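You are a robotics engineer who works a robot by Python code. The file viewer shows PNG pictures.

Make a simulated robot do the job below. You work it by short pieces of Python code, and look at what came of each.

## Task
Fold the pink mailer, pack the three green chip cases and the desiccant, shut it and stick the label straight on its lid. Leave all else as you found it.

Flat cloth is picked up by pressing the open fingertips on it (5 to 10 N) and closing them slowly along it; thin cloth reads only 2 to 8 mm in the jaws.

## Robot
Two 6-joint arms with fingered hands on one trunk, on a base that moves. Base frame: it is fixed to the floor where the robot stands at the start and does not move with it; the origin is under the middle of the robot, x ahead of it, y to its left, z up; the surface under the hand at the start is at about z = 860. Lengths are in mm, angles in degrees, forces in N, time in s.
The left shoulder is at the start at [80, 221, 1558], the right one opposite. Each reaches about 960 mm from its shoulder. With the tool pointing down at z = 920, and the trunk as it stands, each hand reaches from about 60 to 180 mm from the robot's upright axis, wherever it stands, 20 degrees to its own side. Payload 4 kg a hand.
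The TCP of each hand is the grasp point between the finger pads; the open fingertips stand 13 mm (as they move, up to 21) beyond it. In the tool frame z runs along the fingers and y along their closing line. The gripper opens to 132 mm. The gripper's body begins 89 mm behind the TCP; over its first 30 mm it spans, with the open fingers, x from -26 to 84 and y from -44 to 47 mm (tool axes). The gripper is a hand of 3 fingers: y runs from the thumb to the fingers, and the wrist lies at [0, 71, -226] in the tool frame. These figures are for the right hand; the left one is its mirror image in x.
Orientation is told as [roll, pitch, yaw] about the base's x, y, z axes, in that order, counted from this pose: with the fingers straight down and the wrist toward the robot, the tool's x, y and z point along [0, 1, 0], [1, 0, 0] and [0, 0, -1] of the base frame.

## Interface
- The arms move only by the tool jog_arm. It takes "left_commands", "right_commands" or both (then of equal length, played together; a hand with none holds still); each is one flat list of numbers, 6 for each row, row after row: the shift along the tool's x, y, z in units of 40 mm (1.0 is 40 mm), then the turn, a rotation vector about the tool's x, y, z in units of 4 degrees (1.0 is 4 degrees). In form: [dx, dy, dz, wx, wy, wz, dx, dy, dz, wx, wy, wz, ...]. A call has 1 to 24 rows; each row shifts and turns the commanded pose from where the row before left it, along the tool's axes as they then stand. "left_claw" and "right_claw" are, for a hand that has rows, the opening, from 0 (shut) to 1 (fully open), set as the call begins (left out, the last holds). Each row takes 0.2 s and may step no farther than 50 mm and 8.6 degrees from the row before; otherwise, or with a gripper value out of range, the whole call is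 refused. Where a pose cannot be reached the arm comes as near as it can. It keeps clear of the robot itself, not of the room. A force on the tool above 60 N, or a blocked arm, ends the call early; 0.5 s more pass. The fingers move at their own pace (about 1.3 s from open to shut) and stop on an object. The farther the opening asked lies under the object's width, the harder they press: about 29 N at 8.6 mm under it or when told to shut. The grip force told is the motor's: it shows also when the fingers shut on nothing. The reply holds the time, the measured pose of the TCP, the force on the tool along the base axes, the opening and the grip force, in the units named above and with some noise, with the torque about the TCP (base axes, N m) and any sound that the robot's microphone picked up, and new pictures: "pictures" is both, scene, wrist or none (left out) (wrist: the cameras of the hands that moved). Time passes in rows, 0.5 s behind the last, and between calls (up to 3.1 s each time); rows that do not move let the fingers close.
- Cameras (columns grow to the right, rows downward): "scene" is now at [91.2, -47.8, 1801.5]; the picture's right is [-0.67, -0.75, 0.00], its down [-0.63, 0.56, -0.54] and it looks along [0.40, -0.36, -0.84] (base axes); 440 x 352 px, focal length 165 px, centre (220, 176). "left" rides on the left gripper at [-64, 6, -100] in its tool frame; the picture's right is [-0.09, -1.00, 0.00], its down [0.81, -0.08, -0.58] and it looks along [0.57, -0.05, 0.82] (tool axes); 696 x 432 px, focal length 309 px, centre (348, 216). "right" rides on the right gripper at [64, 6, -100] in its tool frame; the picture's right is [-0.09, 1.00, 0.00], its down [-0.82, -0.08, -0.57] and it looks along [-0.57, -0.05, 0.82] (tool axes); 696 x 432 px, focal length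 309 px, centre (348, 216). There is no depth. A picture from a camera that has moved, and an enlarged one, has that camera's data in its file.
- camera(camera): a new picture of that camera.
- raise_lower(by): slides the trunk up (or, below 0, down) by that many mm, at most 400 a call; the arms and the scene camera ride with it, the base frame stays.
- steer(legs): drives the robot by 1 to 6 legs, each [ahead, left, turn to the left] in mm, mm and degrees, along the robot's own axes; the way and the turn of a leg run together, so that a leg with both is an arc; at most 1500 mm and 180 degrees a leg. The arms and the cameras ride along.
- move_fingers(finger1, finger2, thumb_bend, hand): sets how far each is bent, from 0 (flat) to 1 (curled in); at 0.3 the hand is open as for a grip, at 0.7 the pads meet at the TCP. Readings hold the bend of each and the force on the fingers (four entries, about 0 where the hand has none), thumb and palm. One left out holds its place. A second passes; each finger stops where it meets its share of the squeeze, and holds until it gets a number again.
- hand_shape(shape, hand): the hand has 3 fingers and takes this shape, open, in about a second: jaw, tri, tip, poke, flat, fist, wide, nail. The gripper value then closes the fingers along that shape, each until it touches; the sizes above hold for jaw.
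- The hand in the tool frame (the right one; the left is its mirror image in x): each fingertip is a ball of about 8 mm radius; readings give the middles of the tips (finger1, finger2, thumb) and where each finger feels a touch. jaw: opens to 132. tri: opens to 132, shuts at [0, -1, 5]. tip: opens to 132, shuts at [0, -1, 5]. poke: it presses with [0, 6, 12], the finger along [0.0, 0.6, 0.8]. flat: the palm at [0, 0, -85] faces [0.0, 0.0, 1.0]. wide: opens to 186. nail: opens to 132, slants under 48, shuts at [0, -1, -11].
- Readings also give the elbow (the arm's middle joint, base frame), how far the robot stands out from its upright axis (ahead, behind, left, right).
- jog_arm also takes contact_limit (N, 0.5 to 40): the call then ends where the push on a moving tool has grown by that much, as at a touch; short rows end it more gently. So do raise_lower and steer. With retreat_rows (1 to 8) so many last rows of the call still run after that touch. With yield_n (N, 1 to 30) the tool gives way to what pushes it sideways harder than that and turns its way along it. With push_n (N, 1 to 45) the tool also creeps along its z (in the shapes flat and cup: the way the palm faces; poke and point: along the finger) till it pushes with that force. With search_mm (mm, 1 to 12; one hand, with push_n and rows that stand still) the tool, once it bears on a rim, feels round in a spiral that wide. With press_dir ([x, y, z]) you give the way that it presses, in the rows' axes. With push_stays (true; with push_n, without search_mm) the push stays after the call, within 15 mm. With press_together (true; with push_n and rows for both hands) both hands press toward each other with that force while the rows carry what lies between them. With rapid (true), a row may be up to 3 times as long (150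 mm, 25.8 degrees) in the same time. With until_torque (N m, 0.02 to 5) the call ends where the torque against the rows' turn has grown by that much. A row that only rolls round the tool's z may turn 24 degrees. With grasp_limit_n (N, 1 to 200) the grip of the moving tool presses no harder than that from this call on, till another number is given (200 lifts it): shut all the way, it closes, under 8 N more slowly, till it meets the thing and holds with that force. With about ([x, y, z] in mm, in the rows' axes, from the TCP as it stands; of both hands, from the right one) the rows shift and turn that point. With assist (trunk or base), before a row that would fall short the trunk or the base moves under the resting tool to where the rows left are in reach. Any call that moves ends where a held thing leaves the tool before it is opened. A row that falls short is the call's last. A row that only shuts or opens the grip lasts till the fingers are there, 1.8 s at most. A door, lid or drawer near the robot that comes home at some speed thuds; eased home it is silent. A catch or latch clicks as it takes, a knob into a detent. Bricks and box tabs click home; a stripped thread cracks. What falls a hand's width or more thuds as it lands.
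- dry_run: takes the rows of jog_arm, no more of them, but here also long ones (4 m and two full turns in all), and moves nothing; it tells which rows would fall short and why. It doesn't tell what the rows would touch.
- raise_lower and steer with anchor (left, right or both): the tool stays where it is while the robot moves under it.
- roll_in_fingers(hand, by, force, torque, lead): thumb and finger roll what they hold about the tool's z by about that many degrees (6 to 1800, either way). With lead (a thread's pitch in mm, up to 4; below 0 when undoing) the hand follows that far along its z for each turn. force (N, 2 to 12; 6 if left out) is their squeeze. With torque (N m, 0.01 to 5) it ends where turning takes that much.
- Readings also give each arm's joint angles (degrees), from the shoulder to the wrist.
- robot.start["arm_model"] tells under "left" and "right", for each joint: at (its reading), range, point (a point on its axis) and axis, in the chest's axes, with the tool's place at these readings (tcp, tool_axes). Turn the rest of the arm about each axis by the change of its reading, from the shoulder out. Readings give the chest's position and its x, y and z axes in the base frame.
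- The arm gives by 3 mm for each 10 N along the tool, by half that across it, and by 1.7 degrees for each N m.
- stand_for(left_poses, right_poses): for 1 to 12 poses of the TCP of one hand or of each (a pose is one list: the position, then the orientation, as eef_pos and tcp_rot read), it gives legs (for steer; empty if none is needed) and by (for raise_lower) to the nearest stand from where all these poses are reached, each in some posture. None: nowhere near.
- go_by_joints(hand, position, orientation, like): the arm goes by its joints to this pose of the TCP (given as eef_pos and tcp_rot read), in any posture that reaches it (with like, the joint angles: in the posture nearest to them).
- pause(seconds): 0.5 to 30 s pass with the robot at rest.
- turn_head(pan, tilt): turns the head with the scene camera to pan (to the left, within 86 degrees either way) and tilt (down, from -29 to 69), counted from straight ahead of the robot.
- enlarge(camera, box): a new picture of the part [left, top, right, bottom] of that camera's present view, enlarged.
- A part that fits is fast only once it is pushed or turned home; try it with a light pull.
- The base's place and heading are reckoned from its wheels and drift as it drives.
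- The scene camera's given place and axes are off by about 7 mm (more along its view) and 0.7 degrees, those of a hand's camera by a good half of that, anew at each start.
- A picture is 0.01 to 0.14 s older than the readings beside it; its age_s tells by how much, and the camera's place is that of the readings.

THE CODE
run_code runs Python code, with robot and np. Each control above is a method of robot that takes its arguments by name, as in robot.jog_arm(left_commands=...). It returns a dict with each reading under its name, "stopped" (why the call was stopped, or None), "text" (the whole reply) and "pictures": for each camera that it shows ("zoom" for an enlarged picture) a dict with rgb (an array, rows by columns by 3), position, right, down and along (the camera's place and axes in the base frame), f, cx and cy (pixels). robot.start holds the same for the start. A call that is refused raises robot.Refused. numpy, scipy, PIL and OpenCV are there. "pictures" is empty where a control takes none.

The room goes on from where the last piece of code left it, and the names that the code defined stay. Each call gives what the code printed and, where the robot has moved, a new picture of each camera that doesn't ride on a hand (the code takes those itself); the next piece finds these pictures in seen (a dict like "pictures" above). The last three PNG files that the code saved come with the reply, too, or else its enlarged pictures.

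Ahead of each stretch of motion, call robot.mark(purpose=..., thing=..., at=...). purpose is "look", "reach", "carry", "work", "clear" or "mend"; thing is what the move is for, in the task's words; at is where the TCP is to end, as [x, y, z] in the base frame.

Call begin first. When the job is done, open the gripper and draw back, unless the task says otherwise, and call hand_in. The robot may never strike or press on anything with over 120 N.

Request:
begin()

```text
The code runs in /workdir/runs/start0.
time: 0.0
left_eef_pos: [442.8, 594.5, 942.1]
left_tcp_rot: [-0.1, 0.1, 0.1]
left_force: [0.9, 0.7, 0.9]
left_torque: [0.01, 0.01, -0.01]
left_grip_width: 132.0
left_finger_force: 0.0
left_shape: jaw
left_bend: [0.3, 0.3, 0.3]
left_finger forces: [0.0, 0.0, 0.0, 0.0, 0.0, 0.0]
left_fingertips: [[-11.8, 74.4, 4.9], [12.3, 74.5, 5.1], [-0.1, -73.9, 4.1]]
left_joint angles: [40.9, 33.3, 0.0, 46.9, -26.6, -110.3, -43.5]
left_elbow: [264.4, 374.5, 1266.8]
right_eef_pos: [600.6, -222.1, 941.9]
right_tcp_rot: [-0.1, 0.0, 0.0]
right_force: [0.0, 0.2, 0.0]
right_torque: [-0.01, -0.02, -0.02]
right_grip_width: 131.8
right_finger_force: 0.0
right_shape: jaw
right_bend: [0.3, 0.3, 0.3]
right_finger forces: [0.0, 0.1, 0.0, 0.1, 0.1, 0.1]
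right_fingertips: [[12.3, 73.1, 4.8], [-11.7, 74.6, 5.2], [-0.5, -74.6, 3.6]]
right_joint angles: [0.0, 38.9, 0.0, 37.0, 0.0, -115.8, 0.0]
right_elbow: [345.8, -219.0, 1290.6]
trunk travel left (down, up): [-811.0, 29.0]
robot x, y, heading: [-1.8, 0.7, -0.1]
stands out: [726.0, 290.0, 649.0, 291.0]
chest position: [4.9, 1.1, 1558.2]
chest axes: [[1.0, 0.0, -0.0031], [0.0, 1.0, -0.001], [0.0031, 0.001, 1.0]]
head pan, tilt: [-41.7, 57.0]
at 0 s; pictures: scene
```

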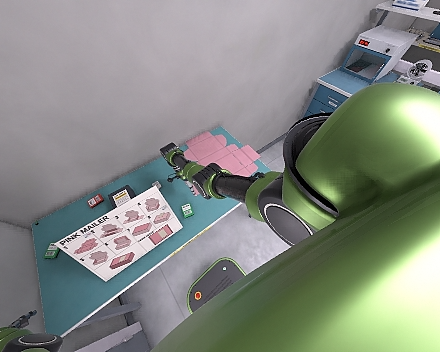

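```python
import numpy as np
from PIL import Image
print(robot.start.keys())
for k,v in robot.start.items():
    if k not in('pictures','text'): print(k,v)
r=robot.enlarge(camera='scene',box=[30,160,210,310])
print(r['text'])
Image.fromarray(r['pictures']['zoom']['rgb']).save('a.png')
r=robot.enlarge(camera='scene',box=[150,110,290,220])
Image.fromarray(r['pictures']['zoom']['rgb']).save('b.png')
r=robot.camera(camera='right')
Image.fromarray(r['pictures']['right']['rgb']).save('c.png')
```

```text
dict_keys(['stopped', 'text', 'time', 'left_eef_pos', 'left_tcp_rot', 'left_force', 'left_torque', 'left_grip_width', 'left_finger_force', 'left_shape', 'left_bend', 'left_finger forces', 'left_fingertips', 'left_joint angles', 'left_elbow', 'right_eef_pos', 'right_tcp_rot', 'right_force', 'right_torque', 'right_grip_width', 'right_finger_force', 'right_shape', 'right_bend', 'right_finger forces', 'right_fingertips', 'right_joint angles', 'right_elbow', 'trunk travel left (down, up)', 'robot x, y, heading', 'stands out', 'chest position', 'chest axes', 'head pan, tilt', 'pictures', 'arm_model'])
stopped None
time 0.0
left_eef_pos [442.8, 594.5, 942.1]
left_tcp_rot [-0.1, 0.1, 0.1]
left_force [0.9, 0.7, 0.9]
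left_torque [0.01, 0.01, -0.01]
left_grip_width 132.0
left_finger_force 0.0
left_shape jaw
left_bend [0.3, 0.3, 0.3]
left_finger forces [0.0, 0.0, 0.0, 0.0, 0.0, 0.0]
left_fingertips [[-11.8, 74.4, 4.9], [12.3, 74.5, 5.1], [-0.1, -73.9, 4.1]]
left_joint angles [40.9, 33.3, 0.0, 46.9, -26.6, -110.3, -43.5]
left_elbow [264.4, 374.5, 1266.8]
right_eef_pos [600.6, -222.1, 941.9]
right_tcp_rot [-0.1, 0.0, 0.0]
right_force [0.0, 0.2, 0.0]
right_torque [-0.01, -0.02, -0.02]
right_grip_width 131.8
right_finger_force 0.0
right_shape jaw
right_bend [0.3, 0.3, 0.3]
right_finger forces [0.0, 0.1, 0.0, 0.1, 0.1, 0.1]
right_fingertips [[12.3, 73.1, 4.8], [-11.7, 74.6, 5.2], [-0.5, -74.6, 3.6]]
right_joint angles [0.0, 38.9, 0.0, 37.0, 0.0, -115.8, 0.0]
right_elbow [345.8, -219.0, 1290.6]
trunk travel left (down, up) [-811.0, 29.0]
robot x, y, heading [-1.8, 0.7, -0.1]
stands out [726.0, 290.0, 649.0, 291.0]
chest position [4.9, 1.1, 1558.2]
chest axes [[1.0, 0.0, -0.0031], [0.0, 1.0, -0.001], [0.0031, 0.001, 1.0]]
head pan, tilt [-41.7, 57.0]
arm_model {'left': {'at': [40.89, 33.33, 0.0, 46.9, -26.58, -110.34, -43.47], 'range': [[-107.0, 107.0], [-66.0, 124.0], [0.0, 0.0], [2.0, 147.0], [-164.0, 164.0], [-115.0, 115.0], [-172.0, 172.0]], 'point': [[74.8, 219.2, 104.2], [75.2, 219.3, 0.6], [122.2, 259.8, -93.2], [255.8, 375.2, -291.2], [332.6, 441.6, -346.8], [506.0, 591.7, -385.6], [461.3, 591.8, -439.5]], 'axis': [[-0.0031, -0.001, 1.0], [0.6546, -0.756, 0.0013], [0.0, 0.0, 0.0], [0.6546, -0.756, 0.0013], [-0.7455, -0.6453, 0.1667], [0.5294, -0.7253, -0.44], [0.6387, -0.0006, 0.7694]], 'slides': [False, False, False, False, False, False, False], 'tcp': [436.5, 591.9, -611.6], 'tool_axes': [[-0.0001, 1.0, 0.0008], [1.0, 0.0001, 0.0053], [0.0053, 0.0008, -1.0]]}, 'right': {'at': [0.01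, 38.92, 0.0, 36.98, 0.0, -115.79, 0.0], 'range': [[-107.0, 107.0], [-66.0, 124.0], [0.0, 0.0], [2.0, 147.0], [-164.0, 164.0], [-115.0, 115.0], [-172.0, 172.0]], 'point': [[74.8, -222.5, 103.8], [75.2, -222.4, 0.2], [146.1, -222.3, -87.2], [341.1, -222.1, -266.9], [438.2, -222.1, -330.1], [663.9, -222.0, -386.0], [619.2, -222.0, -439.9]], 'axis': [[0.0031, 0.001, -1.0], [-0.0001, -1.0, -0.001], [0.0, 0.0, 0.0], [-0.0001, -1.0, -0.001], [0.9706, 0.0001, -0.2406], [-0.0001, -1.0, -0.0009], [-0.6389, 0.0007, -0.7693]], 'slides': [False, False, False, False, False, False, False], 'tcp': [594.4, -221.8, -612.0], 'tool_axes': [[0.0, 1.0, 0.0009], [1.0, 0.0, 0.005], [0.005, 0.0009, -1.0]]}}
2.35 times; it has an f, cx and cy of its own
at 0 s; pictures: a.png, b.png, c.png
```

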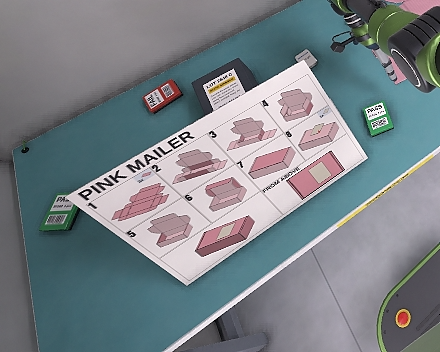

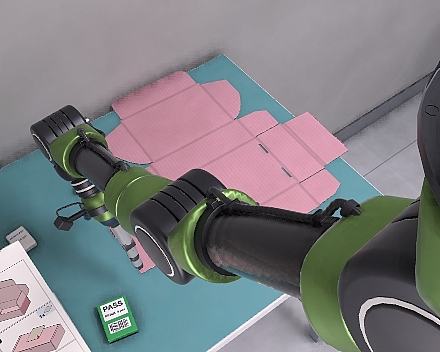

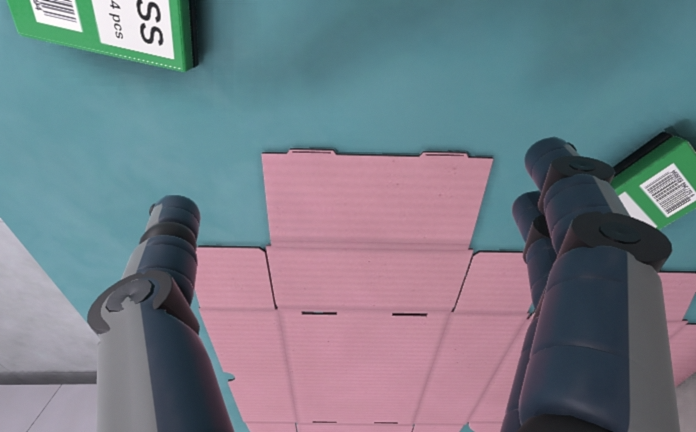

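```python
def save(r,name,cam=None,scale=1):
    p=r['pictures'][cam or list(r['pictures'])[0]]
    im=Image.fromarray(p['rgb'])
    if scale!=1: im=im.resize((int(im.width*scale),int(im.height*scale)),Image.LANCZOS)
    im.save(name); return p
r=robot.enlarge(camera='scene',box=[55,210,135,285]); save(r,'a.png',scale=2)
r=robot.enlarge(camera='scene',box=[105,180,185,255]); save(r,'b.png',scale=2)
r=robot.camera(camera='left'); save(r,'c.png')
```

```text
at 0 s; pictures: a.png, b.png, c.png
```

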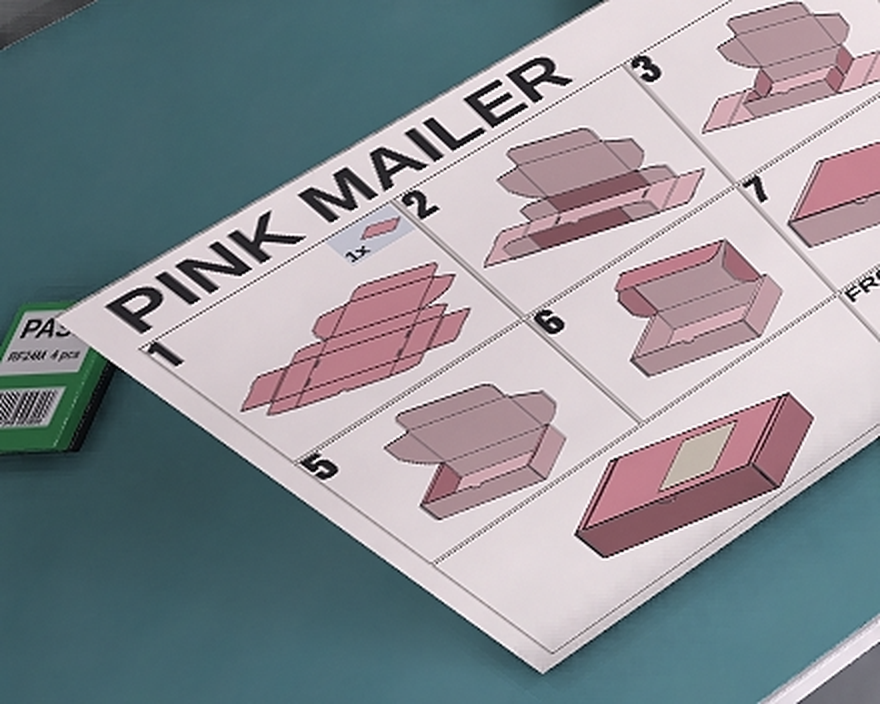

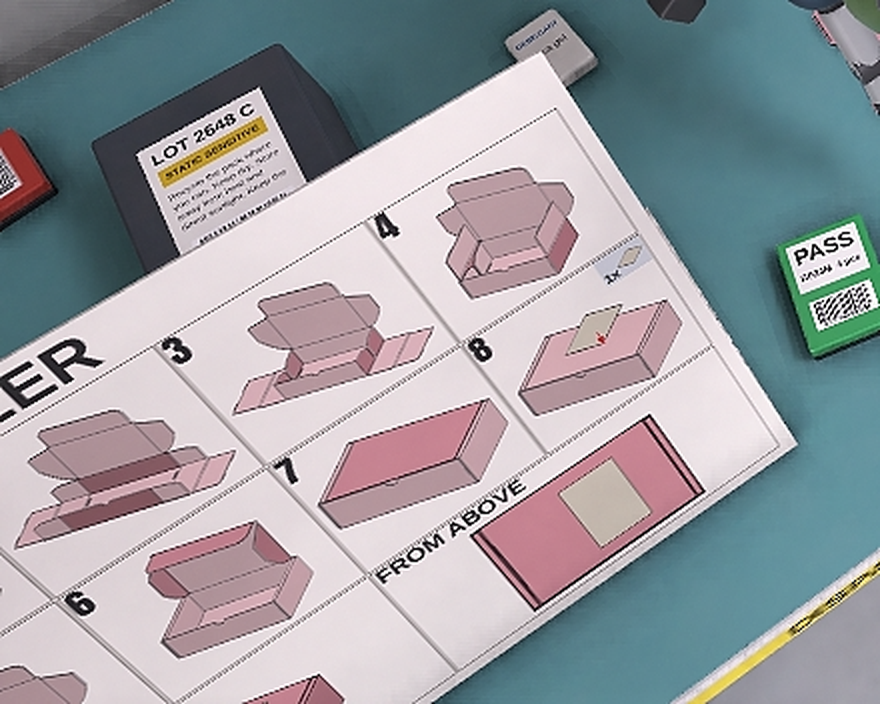

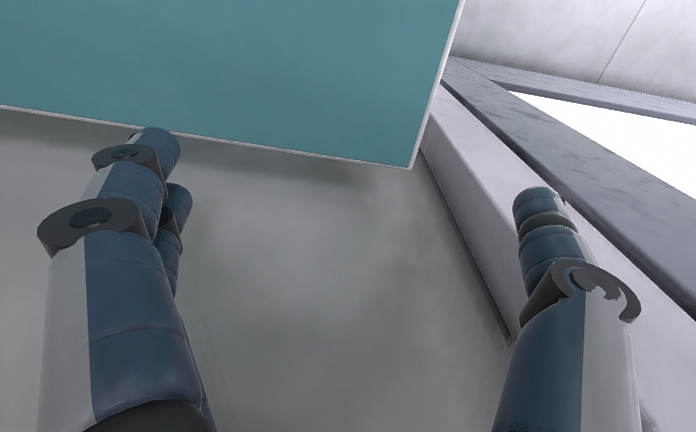

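```python
import cv2
from scipy.spatial.transform import Rotation as Rot
def proj(p,P):
    P=np.asarray(P,float); d=P-np.array(p['position'])
    z=d@np.array(p['along'])
    return np.stack([p['cx']+p['f']*(d@np.array(p['right']))/z, p['cy']+p['f']*(d@np.array(p['down']))/z],-1),z
def ray(p,u,v):
    d=np.array(p['along'])+np.array(p['right'])*(u-p['cx'])/p['f']+np.array(p['down'])*(v-p['cy'])/p['f']
    return np.array(p['position'],float),d/np.linalg.norm(d)
def bp(p,u,v,z=860):
    o,d=ray(p,u,v); return o+d*(z-o[2])/d[2]
def tiles(cam,box,w=73.3,h=58.6):
    l,t,rr,b=box; out=[]
    nx=int(np.ceil((rr-l)/(w-4))); ny=int(np.ceil((b-t)/(h-4)))
    W,H=(440,352) if cam=='scene' else (696,432)
    for i in range(nx):
        for j in range(ny):
            x0=min(l+i*(w-4),W-w); y0=min(t+j*(h-4),H-h)
            r=robot.enlarge(camera=cam,box=[int(x0),int(y0),int(x0+w),int(y0+h)])
            out.append(r['pictures']['zoom'])
    return out
def ortho(ps,x0,x1,y0,y1,z=860,s=1.0,grid=50):
    # picture: up = +x, left = +y ; s px per mm
    W=int((y1-y0)*s);H=int((x1-x0)*s)
    yy,xx=np.meshgrid(y1-(np.arange(W)+.5)/s,x1-(np.arange(H)+.5)/s)
    P=np.stack([xx,yy,np.full_like(xx,z)],-1)
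    out=np.zeros((H,W,3),np.uint8); best=np.full((H,W),-1e9)
    for p in ps:
        uv,d=proj(p,P); h,w=p['rgb'].shape[:2]
        m=np.minimum(np.minimum(uv[...,0],w-uv[...,0]),np.minimum(uv[...,1],h-uv[...,1]))
        m[d<=0]=-1e9
        im=cv2.remap(p['rgb'],(uv[...,0]-.5).astype(np.float32),(uv[...,1]-.5).astype(np.float32),cv2.INTER_LINEAR)
        k=(m>best)&(m>0); out[k]=im[k]; best[k]=m[k]
    if grid:
        for x in range(int(np.ceil(x0/grid))*grid,int(x1),grid):
            v=int((x1-x)*s); cv2.line(out,(0,v),(12,v),(255,255,0),1); cv2.putText(out,str(x),(14,v+4),0,0.4,(255,255,0),1)
            for y in range(int(np.ceil(y0/grid))*grid,int(y1),grid):
                u=int((y1-y)*s); cv2.drawMarker(out,(u,v),(255,255,0),cv2.MARKER_CROSS,5,1)
        for y in range(int(np.ceil(y0/grid))*grid,int(y1),grid):
            u=int((y1-y)*s); cv2.putText(out,str(y),(u-14,12),0,0.4,(255,255,0),1)
    return out
T0=tiles('scene',[20,110,290,345])
print(len(T0),{k:v for k,v in T0[0].items() if k!='rgb'},T0[0]['rgb'].shape)
Image.fromarray(ortho(T0,300,1050,-750,750,s=1.0)).save('a.png')
Image.fromarray(ortho(T0,380,950,-720,-120,s=2.0)).save('b.png')
```

```text
20 {'position': array([  91.2,  -47.8, 1801.5]), 'right': array([-0.6656, -0.7463,  0.0028]), 'down': array([-0.6274,  0.5575, -0.5437]), 'along': array([ 0.4042, -0.3636, -0.8393]), 'f': 995.9, 'cx': 1205.5, 'cy': 399.0, 'age_s': 0.052} (352, 440, 3)
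at 0 s; pictures: a.png, b.png
```

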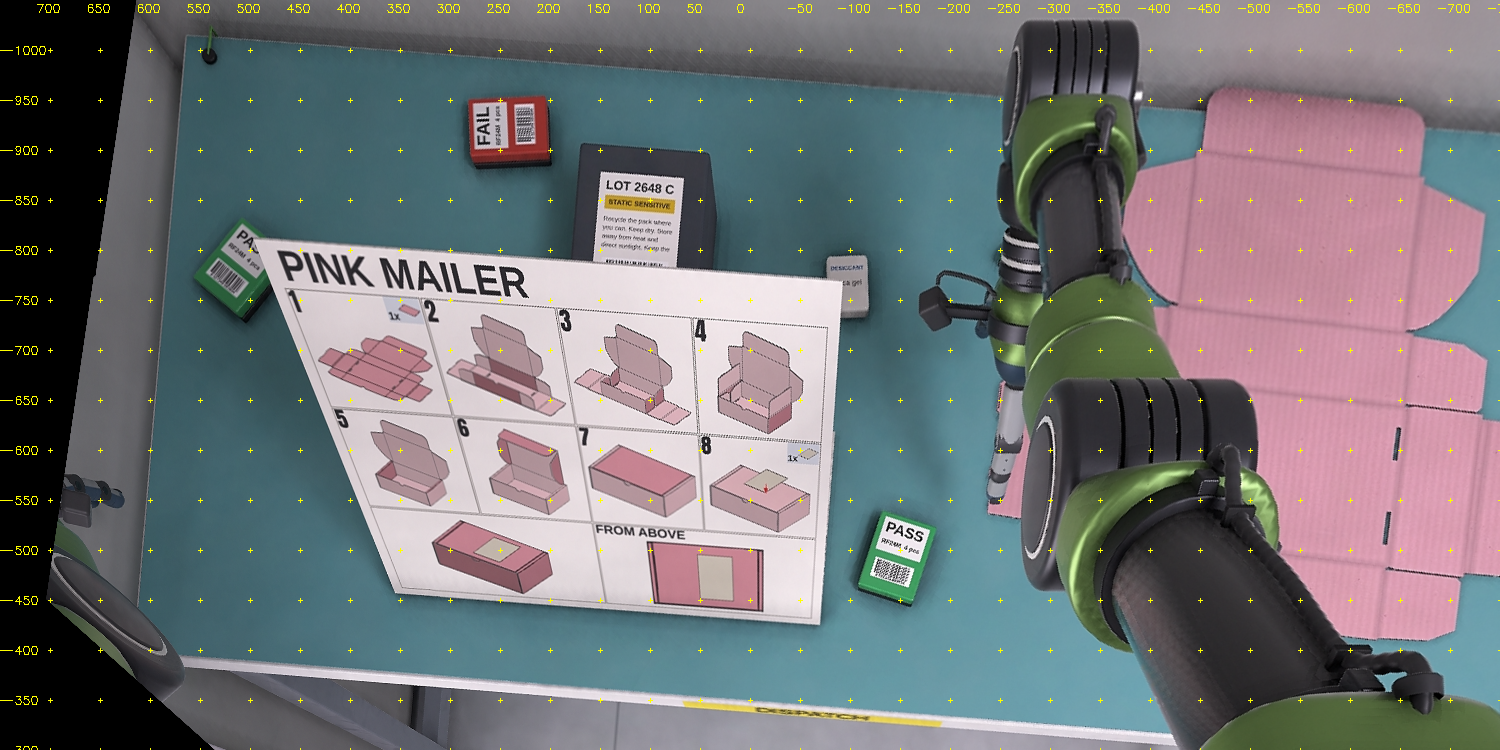

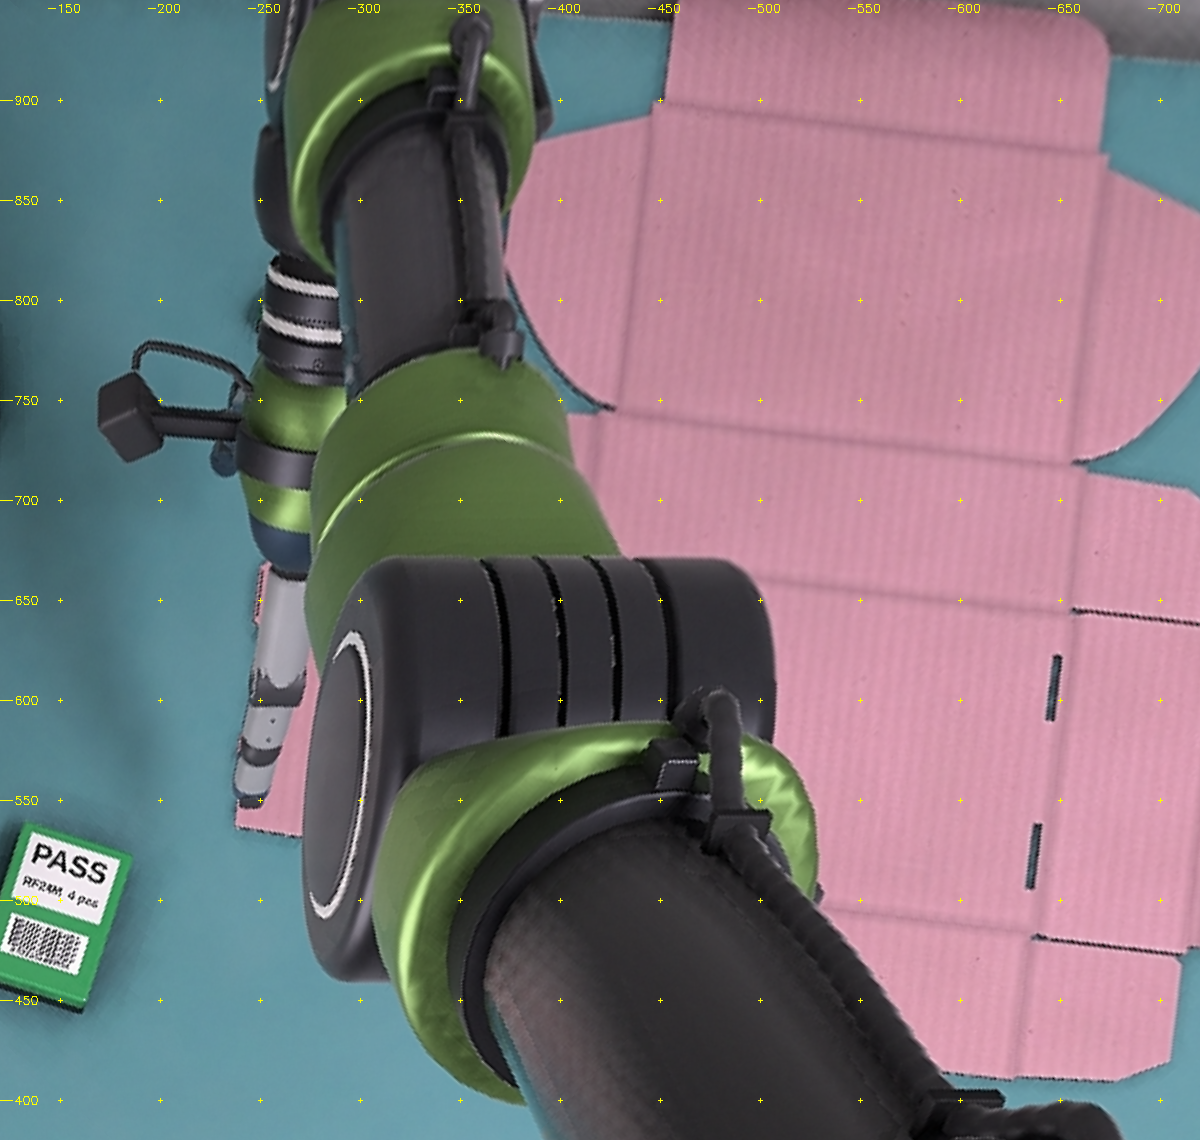

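```python
Image.fromarray(ortho(T0,250,1050,-1000,-100,s=1.4)).save('a.png')
# rectify card
def view(ps,p0,box,s):
    l,t,r_,b=box
    uu,vv=np.meshgrid(l+(np.arange(int((r_-l)*s))+.5)/s,t+(np.arange(int((b-t)*s))+.5)/s)
    d=np.array(p0['along'])+np.array(p0['right'])*((uu-p0['cx'])/p0['f'])[...,None]+np.array(p0['down'])*((vv-p0['cy'])/p0['f'])[...,None]
    P=np.array(p0['position'])+d*1000
    out=np.zeros(uu.shape+(3,),np.uint8); best=np.full(uu.shape,-1e9)
    for p in ps:
        uv,dd=proj(p,P); h,w=p['rgb'].shape[:2]
        m=np.minimum(np.minimum(uv[...,0],w-uv[...,0]),np.minimum(uv[...,1],h-uv[...,1]))
        im=cv2.remap(p['rgb'],(uv[...,0]-.5).astype(np.float32),(uv[...,1]-.5).astype(np.float32),cv2.INTER_CUBIC)
        k=(m>best)&(m>0); out[k]=im[k]; best[k]=m[k]
    return out
S0=robot.start['pictures']['scene']
V=view(T0,S0,[20,110,290,345],6)
src=np.float32([[(55+55/11-20)*6,(210+322/9.39-110)*6],[0,0],[0,0],[0,0]])
Image.fromarray(V).save('b.png')
```

```text
at 0 s; pictures: a.png, b.png
```

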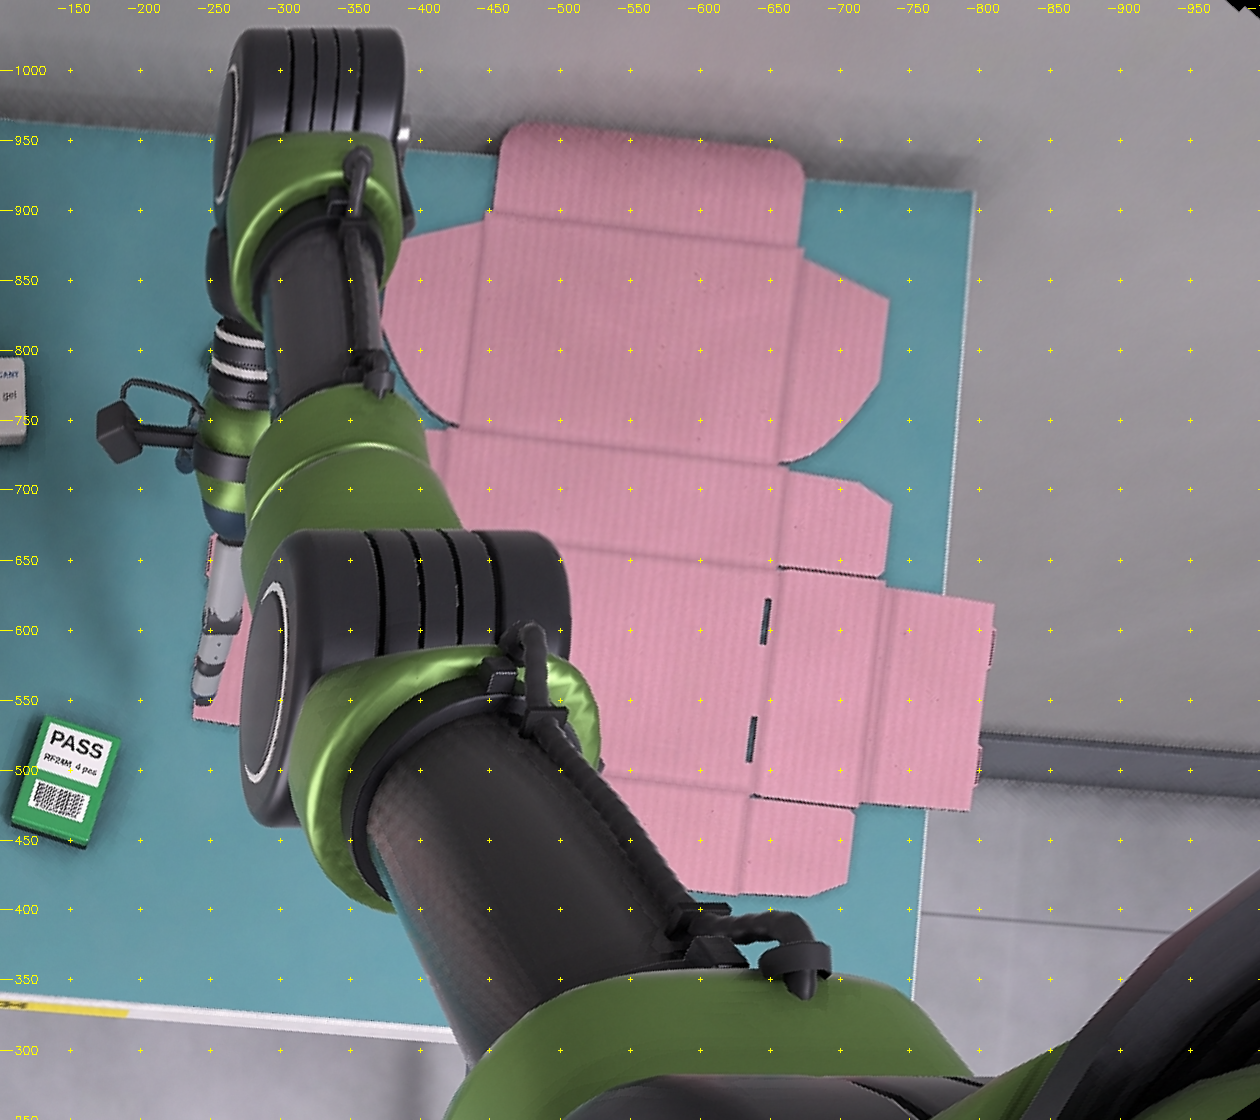

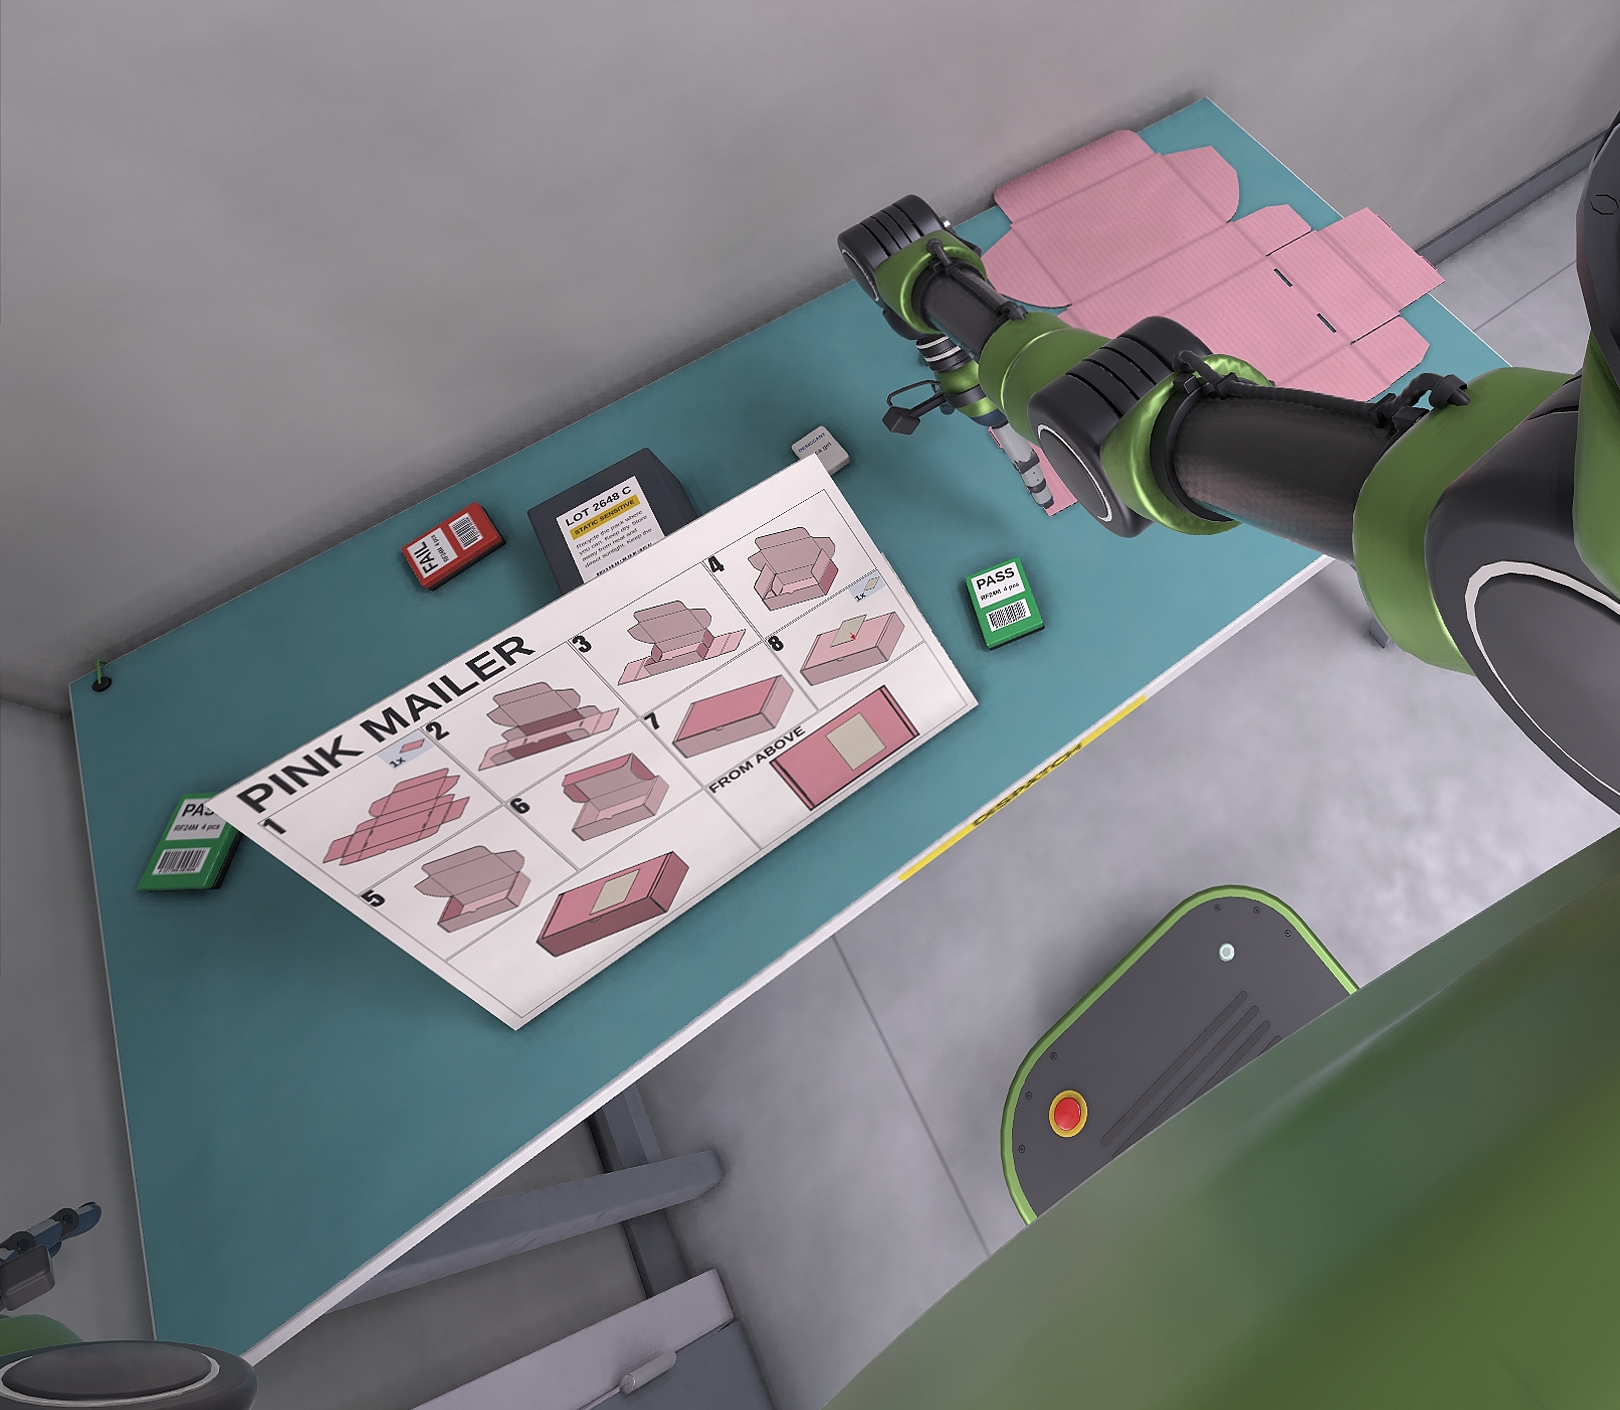

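```python
src=np.float32([[205,803],[816,453],[978,706],[517,1029]])
Wc,Hc=1700,1200
M=cv2.getPerspectiveTransform(src,np.float32([[0,0],[Wc,0],[Wc,Hc],[0,Hc]]))
C=cv2.warpPerspective(V,M,(Wc,Hc),flags=cv2.INTER_CUBIC)
Image.fromarray(C).save('a.png')
for (u,v) in src:
    print(bp(S0,u/6+20,v/6+110))
```

```text
[811.21026355 495.23748746 860.        ]
[767.34281958 -93.61594055 860.        ]
[424.04802653 -68.39349679 860.        ]
[457.33645042 353.59623757 860.        ]
at 0 s; pictures: a.png
```

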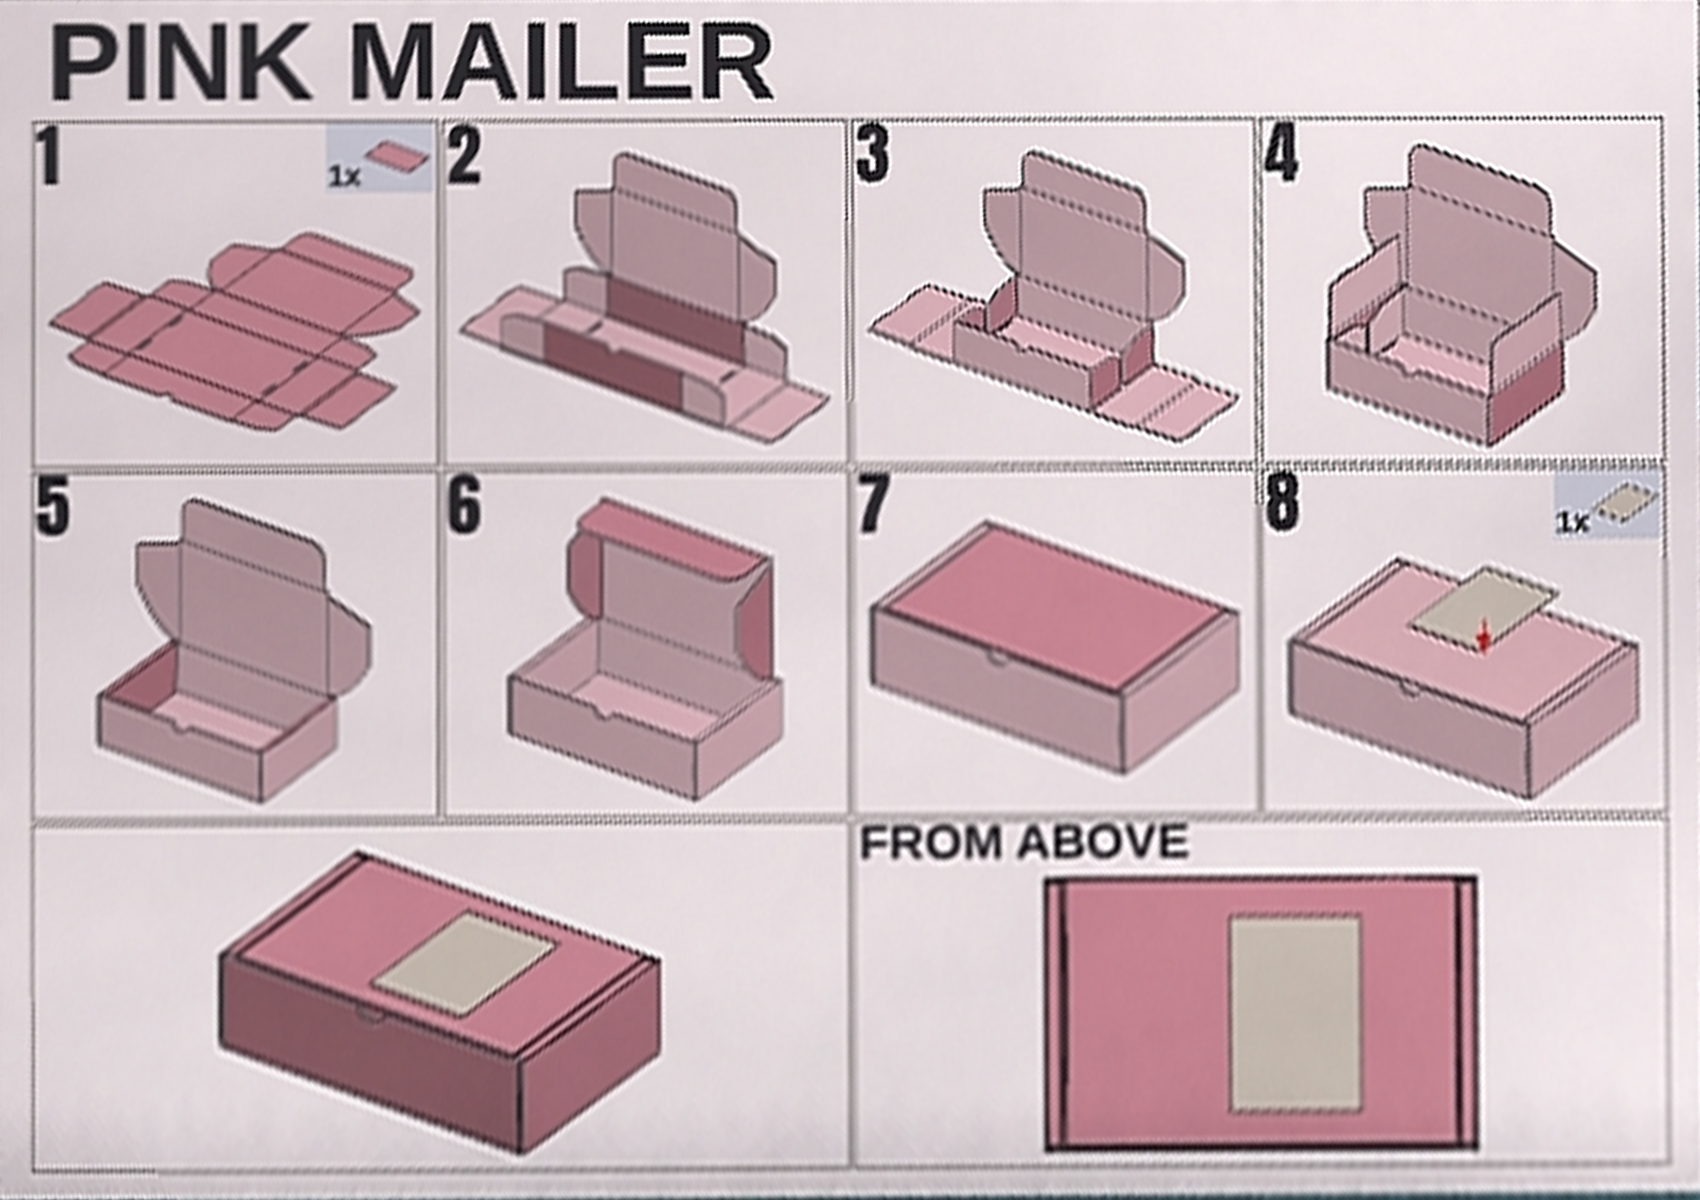

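```python
TR=tiles('right',[150,120,696,432],w=174,h=108)
R0=robot.camera(camera='right')['pictures']['right']
Image.fromarray(ortho(TR,400,850,-720,-100,s=2.0)).save('a.png')
r=robot.enlarge(camera='right',box=[240,125,400,225]); save(r,'b.png',scale=1.5)
r=robot.enlarge(camera='right',box=[180,225,360,337]); save(r,'c.png',scale=1.5)
```

```text
at 0 s; pictures: a.png, b.png, c.png
```

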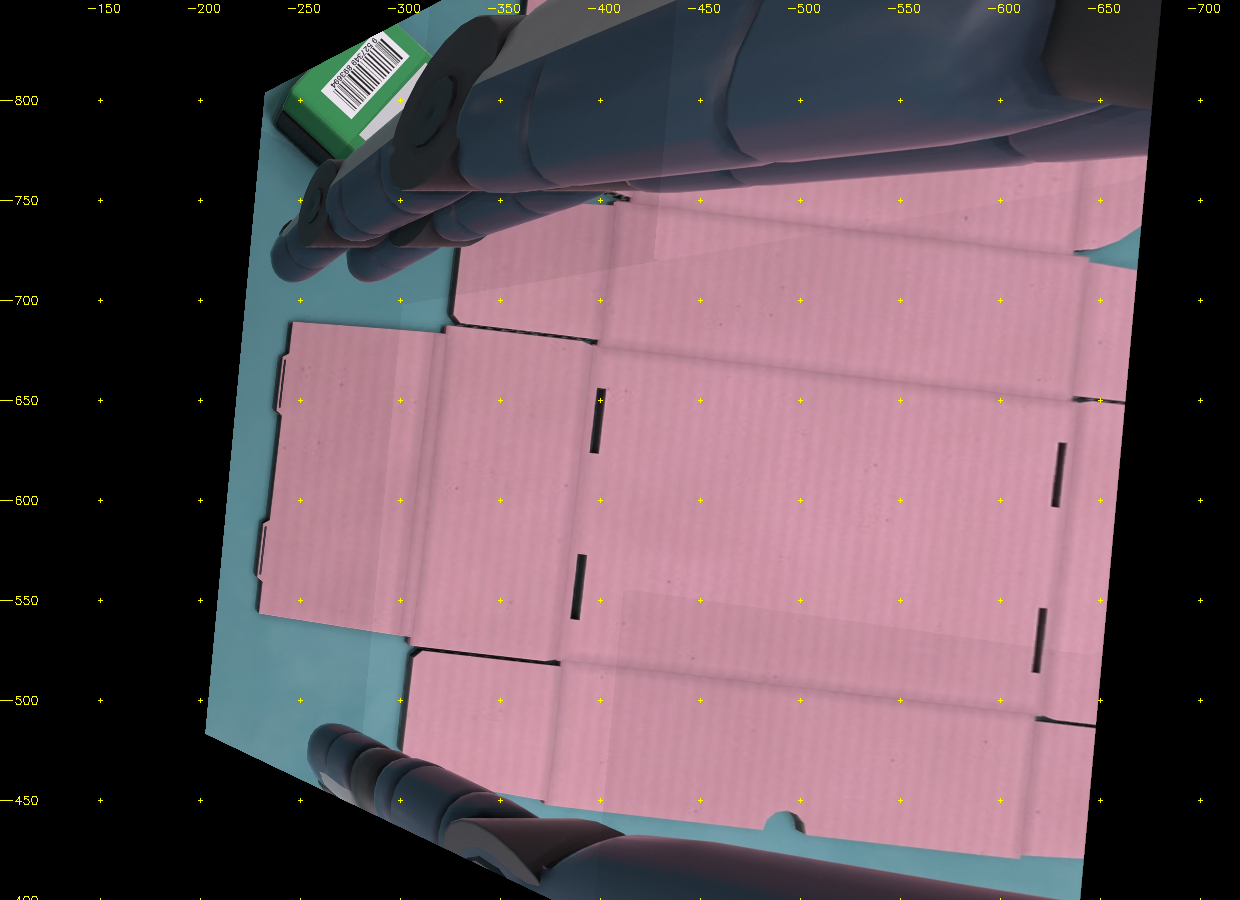

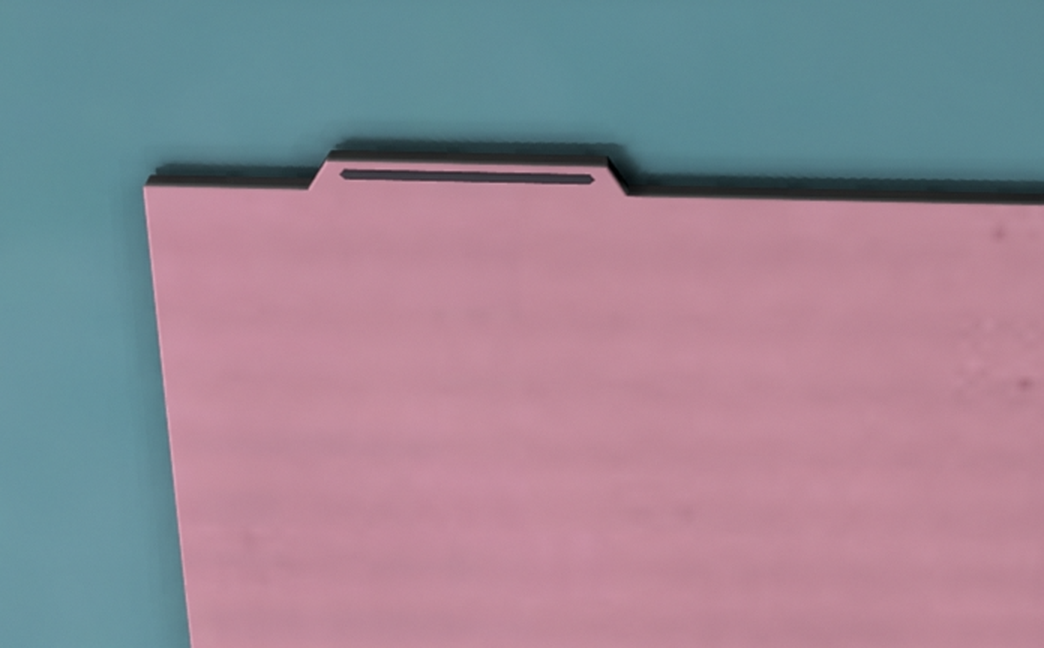

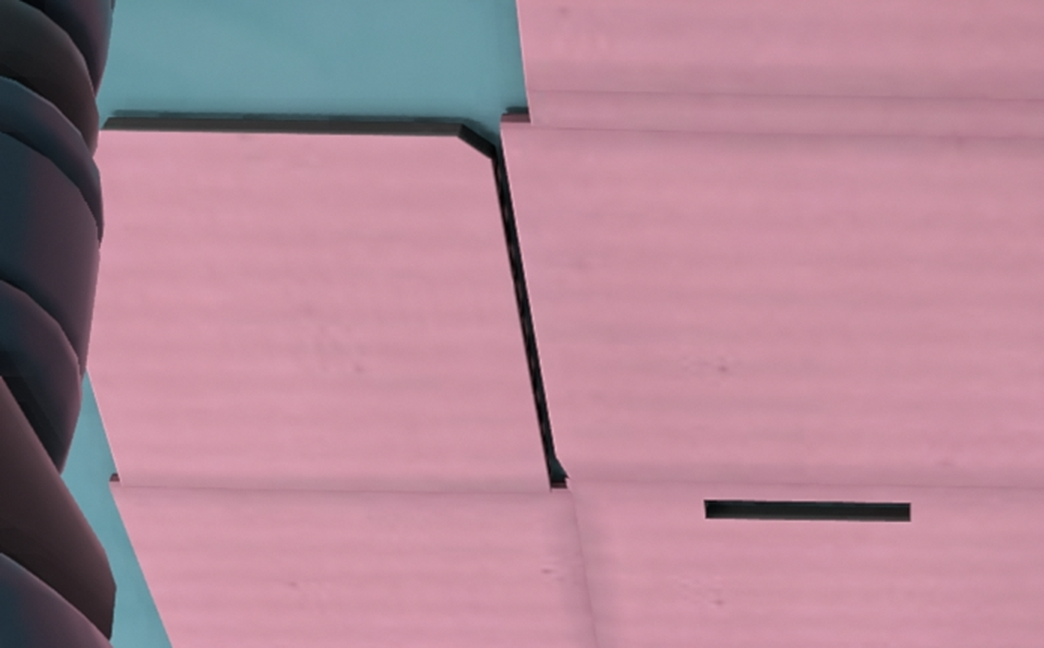

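```python
r=robot.enlarge(camera='right',box=[480,120,696,300]); save(r,'a.png',scale=1.5)
r=robot.enlarge(camera='right',box=[70,180,270,360]); save(r,'b.png',scale=1.5)
r=robot.enlarge(camera='scene',box=[0,295,60,343]); save(r,'c.png',scale=2)
AM=robot.start['arm_model']
B0=np.array([[0,1,0],[1,0,0],[0,0,-1.]]).T   # columns tool axes
def rpy2R(rpy): return Rot.from_euler('xyz',rpy,degrees=True).as_matrix()@B0
def R2rpy(R): return Rot.from_matrix(R@B0.T).as_euler('xyz',degrees=True)
def rotv(a,deg):
    a=np.asarray(a,float); n=np.linalg.norm(a)
    return Rot.from_rotvec(a/n*np.radians(deg)).as_matrix() if n>0 else np.eye(3)
def fk(hand,q,links=False):
    m=AM[hand]; R=np.eye(3); t=np.zeros(3); pts=[];axs=[]
    for i in range(7):
        p=np.array(m['point'][i]); a=np.array(m['axis'][i])
        pts.append(R@p+t); axs.append(R@a)
        Ri=rotv(a,q[i]-m['at'][i])
        t=t+R@(p-Ri@p); R=R@Ri
    P=R@np.array(m['tcp'])+t; Rt=R@np.array(m['tool_axes']).T
    return (P,Rt,np.array(pts),np.array(axs)) if links else (P,Rt)
print(fk('right',AM['right']['at']))
print([m for m in dir(robot) if not m.startswith('_')])
import os; print(os.getcwd(), os.listdir('.'))
```

```text
(array([ 594.4, -221.8, -612. ]), array([[ 0.e+00,  1.e+00,  5.e-03],
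       [ 1.e+00,  0.e+00,  9.e-04],
       [ 9.e-04,  5.e-03, -1.e+00]]))
['Refused', 'start']
/workdir/runs/start0 ['now.json', '.link', '.new', 'a.png', '.mark', 'c.png', '.shown', 'printed.txt', 'pics', 'b.png']
at 0 s; pictures: a.png, b.png, c.png
```

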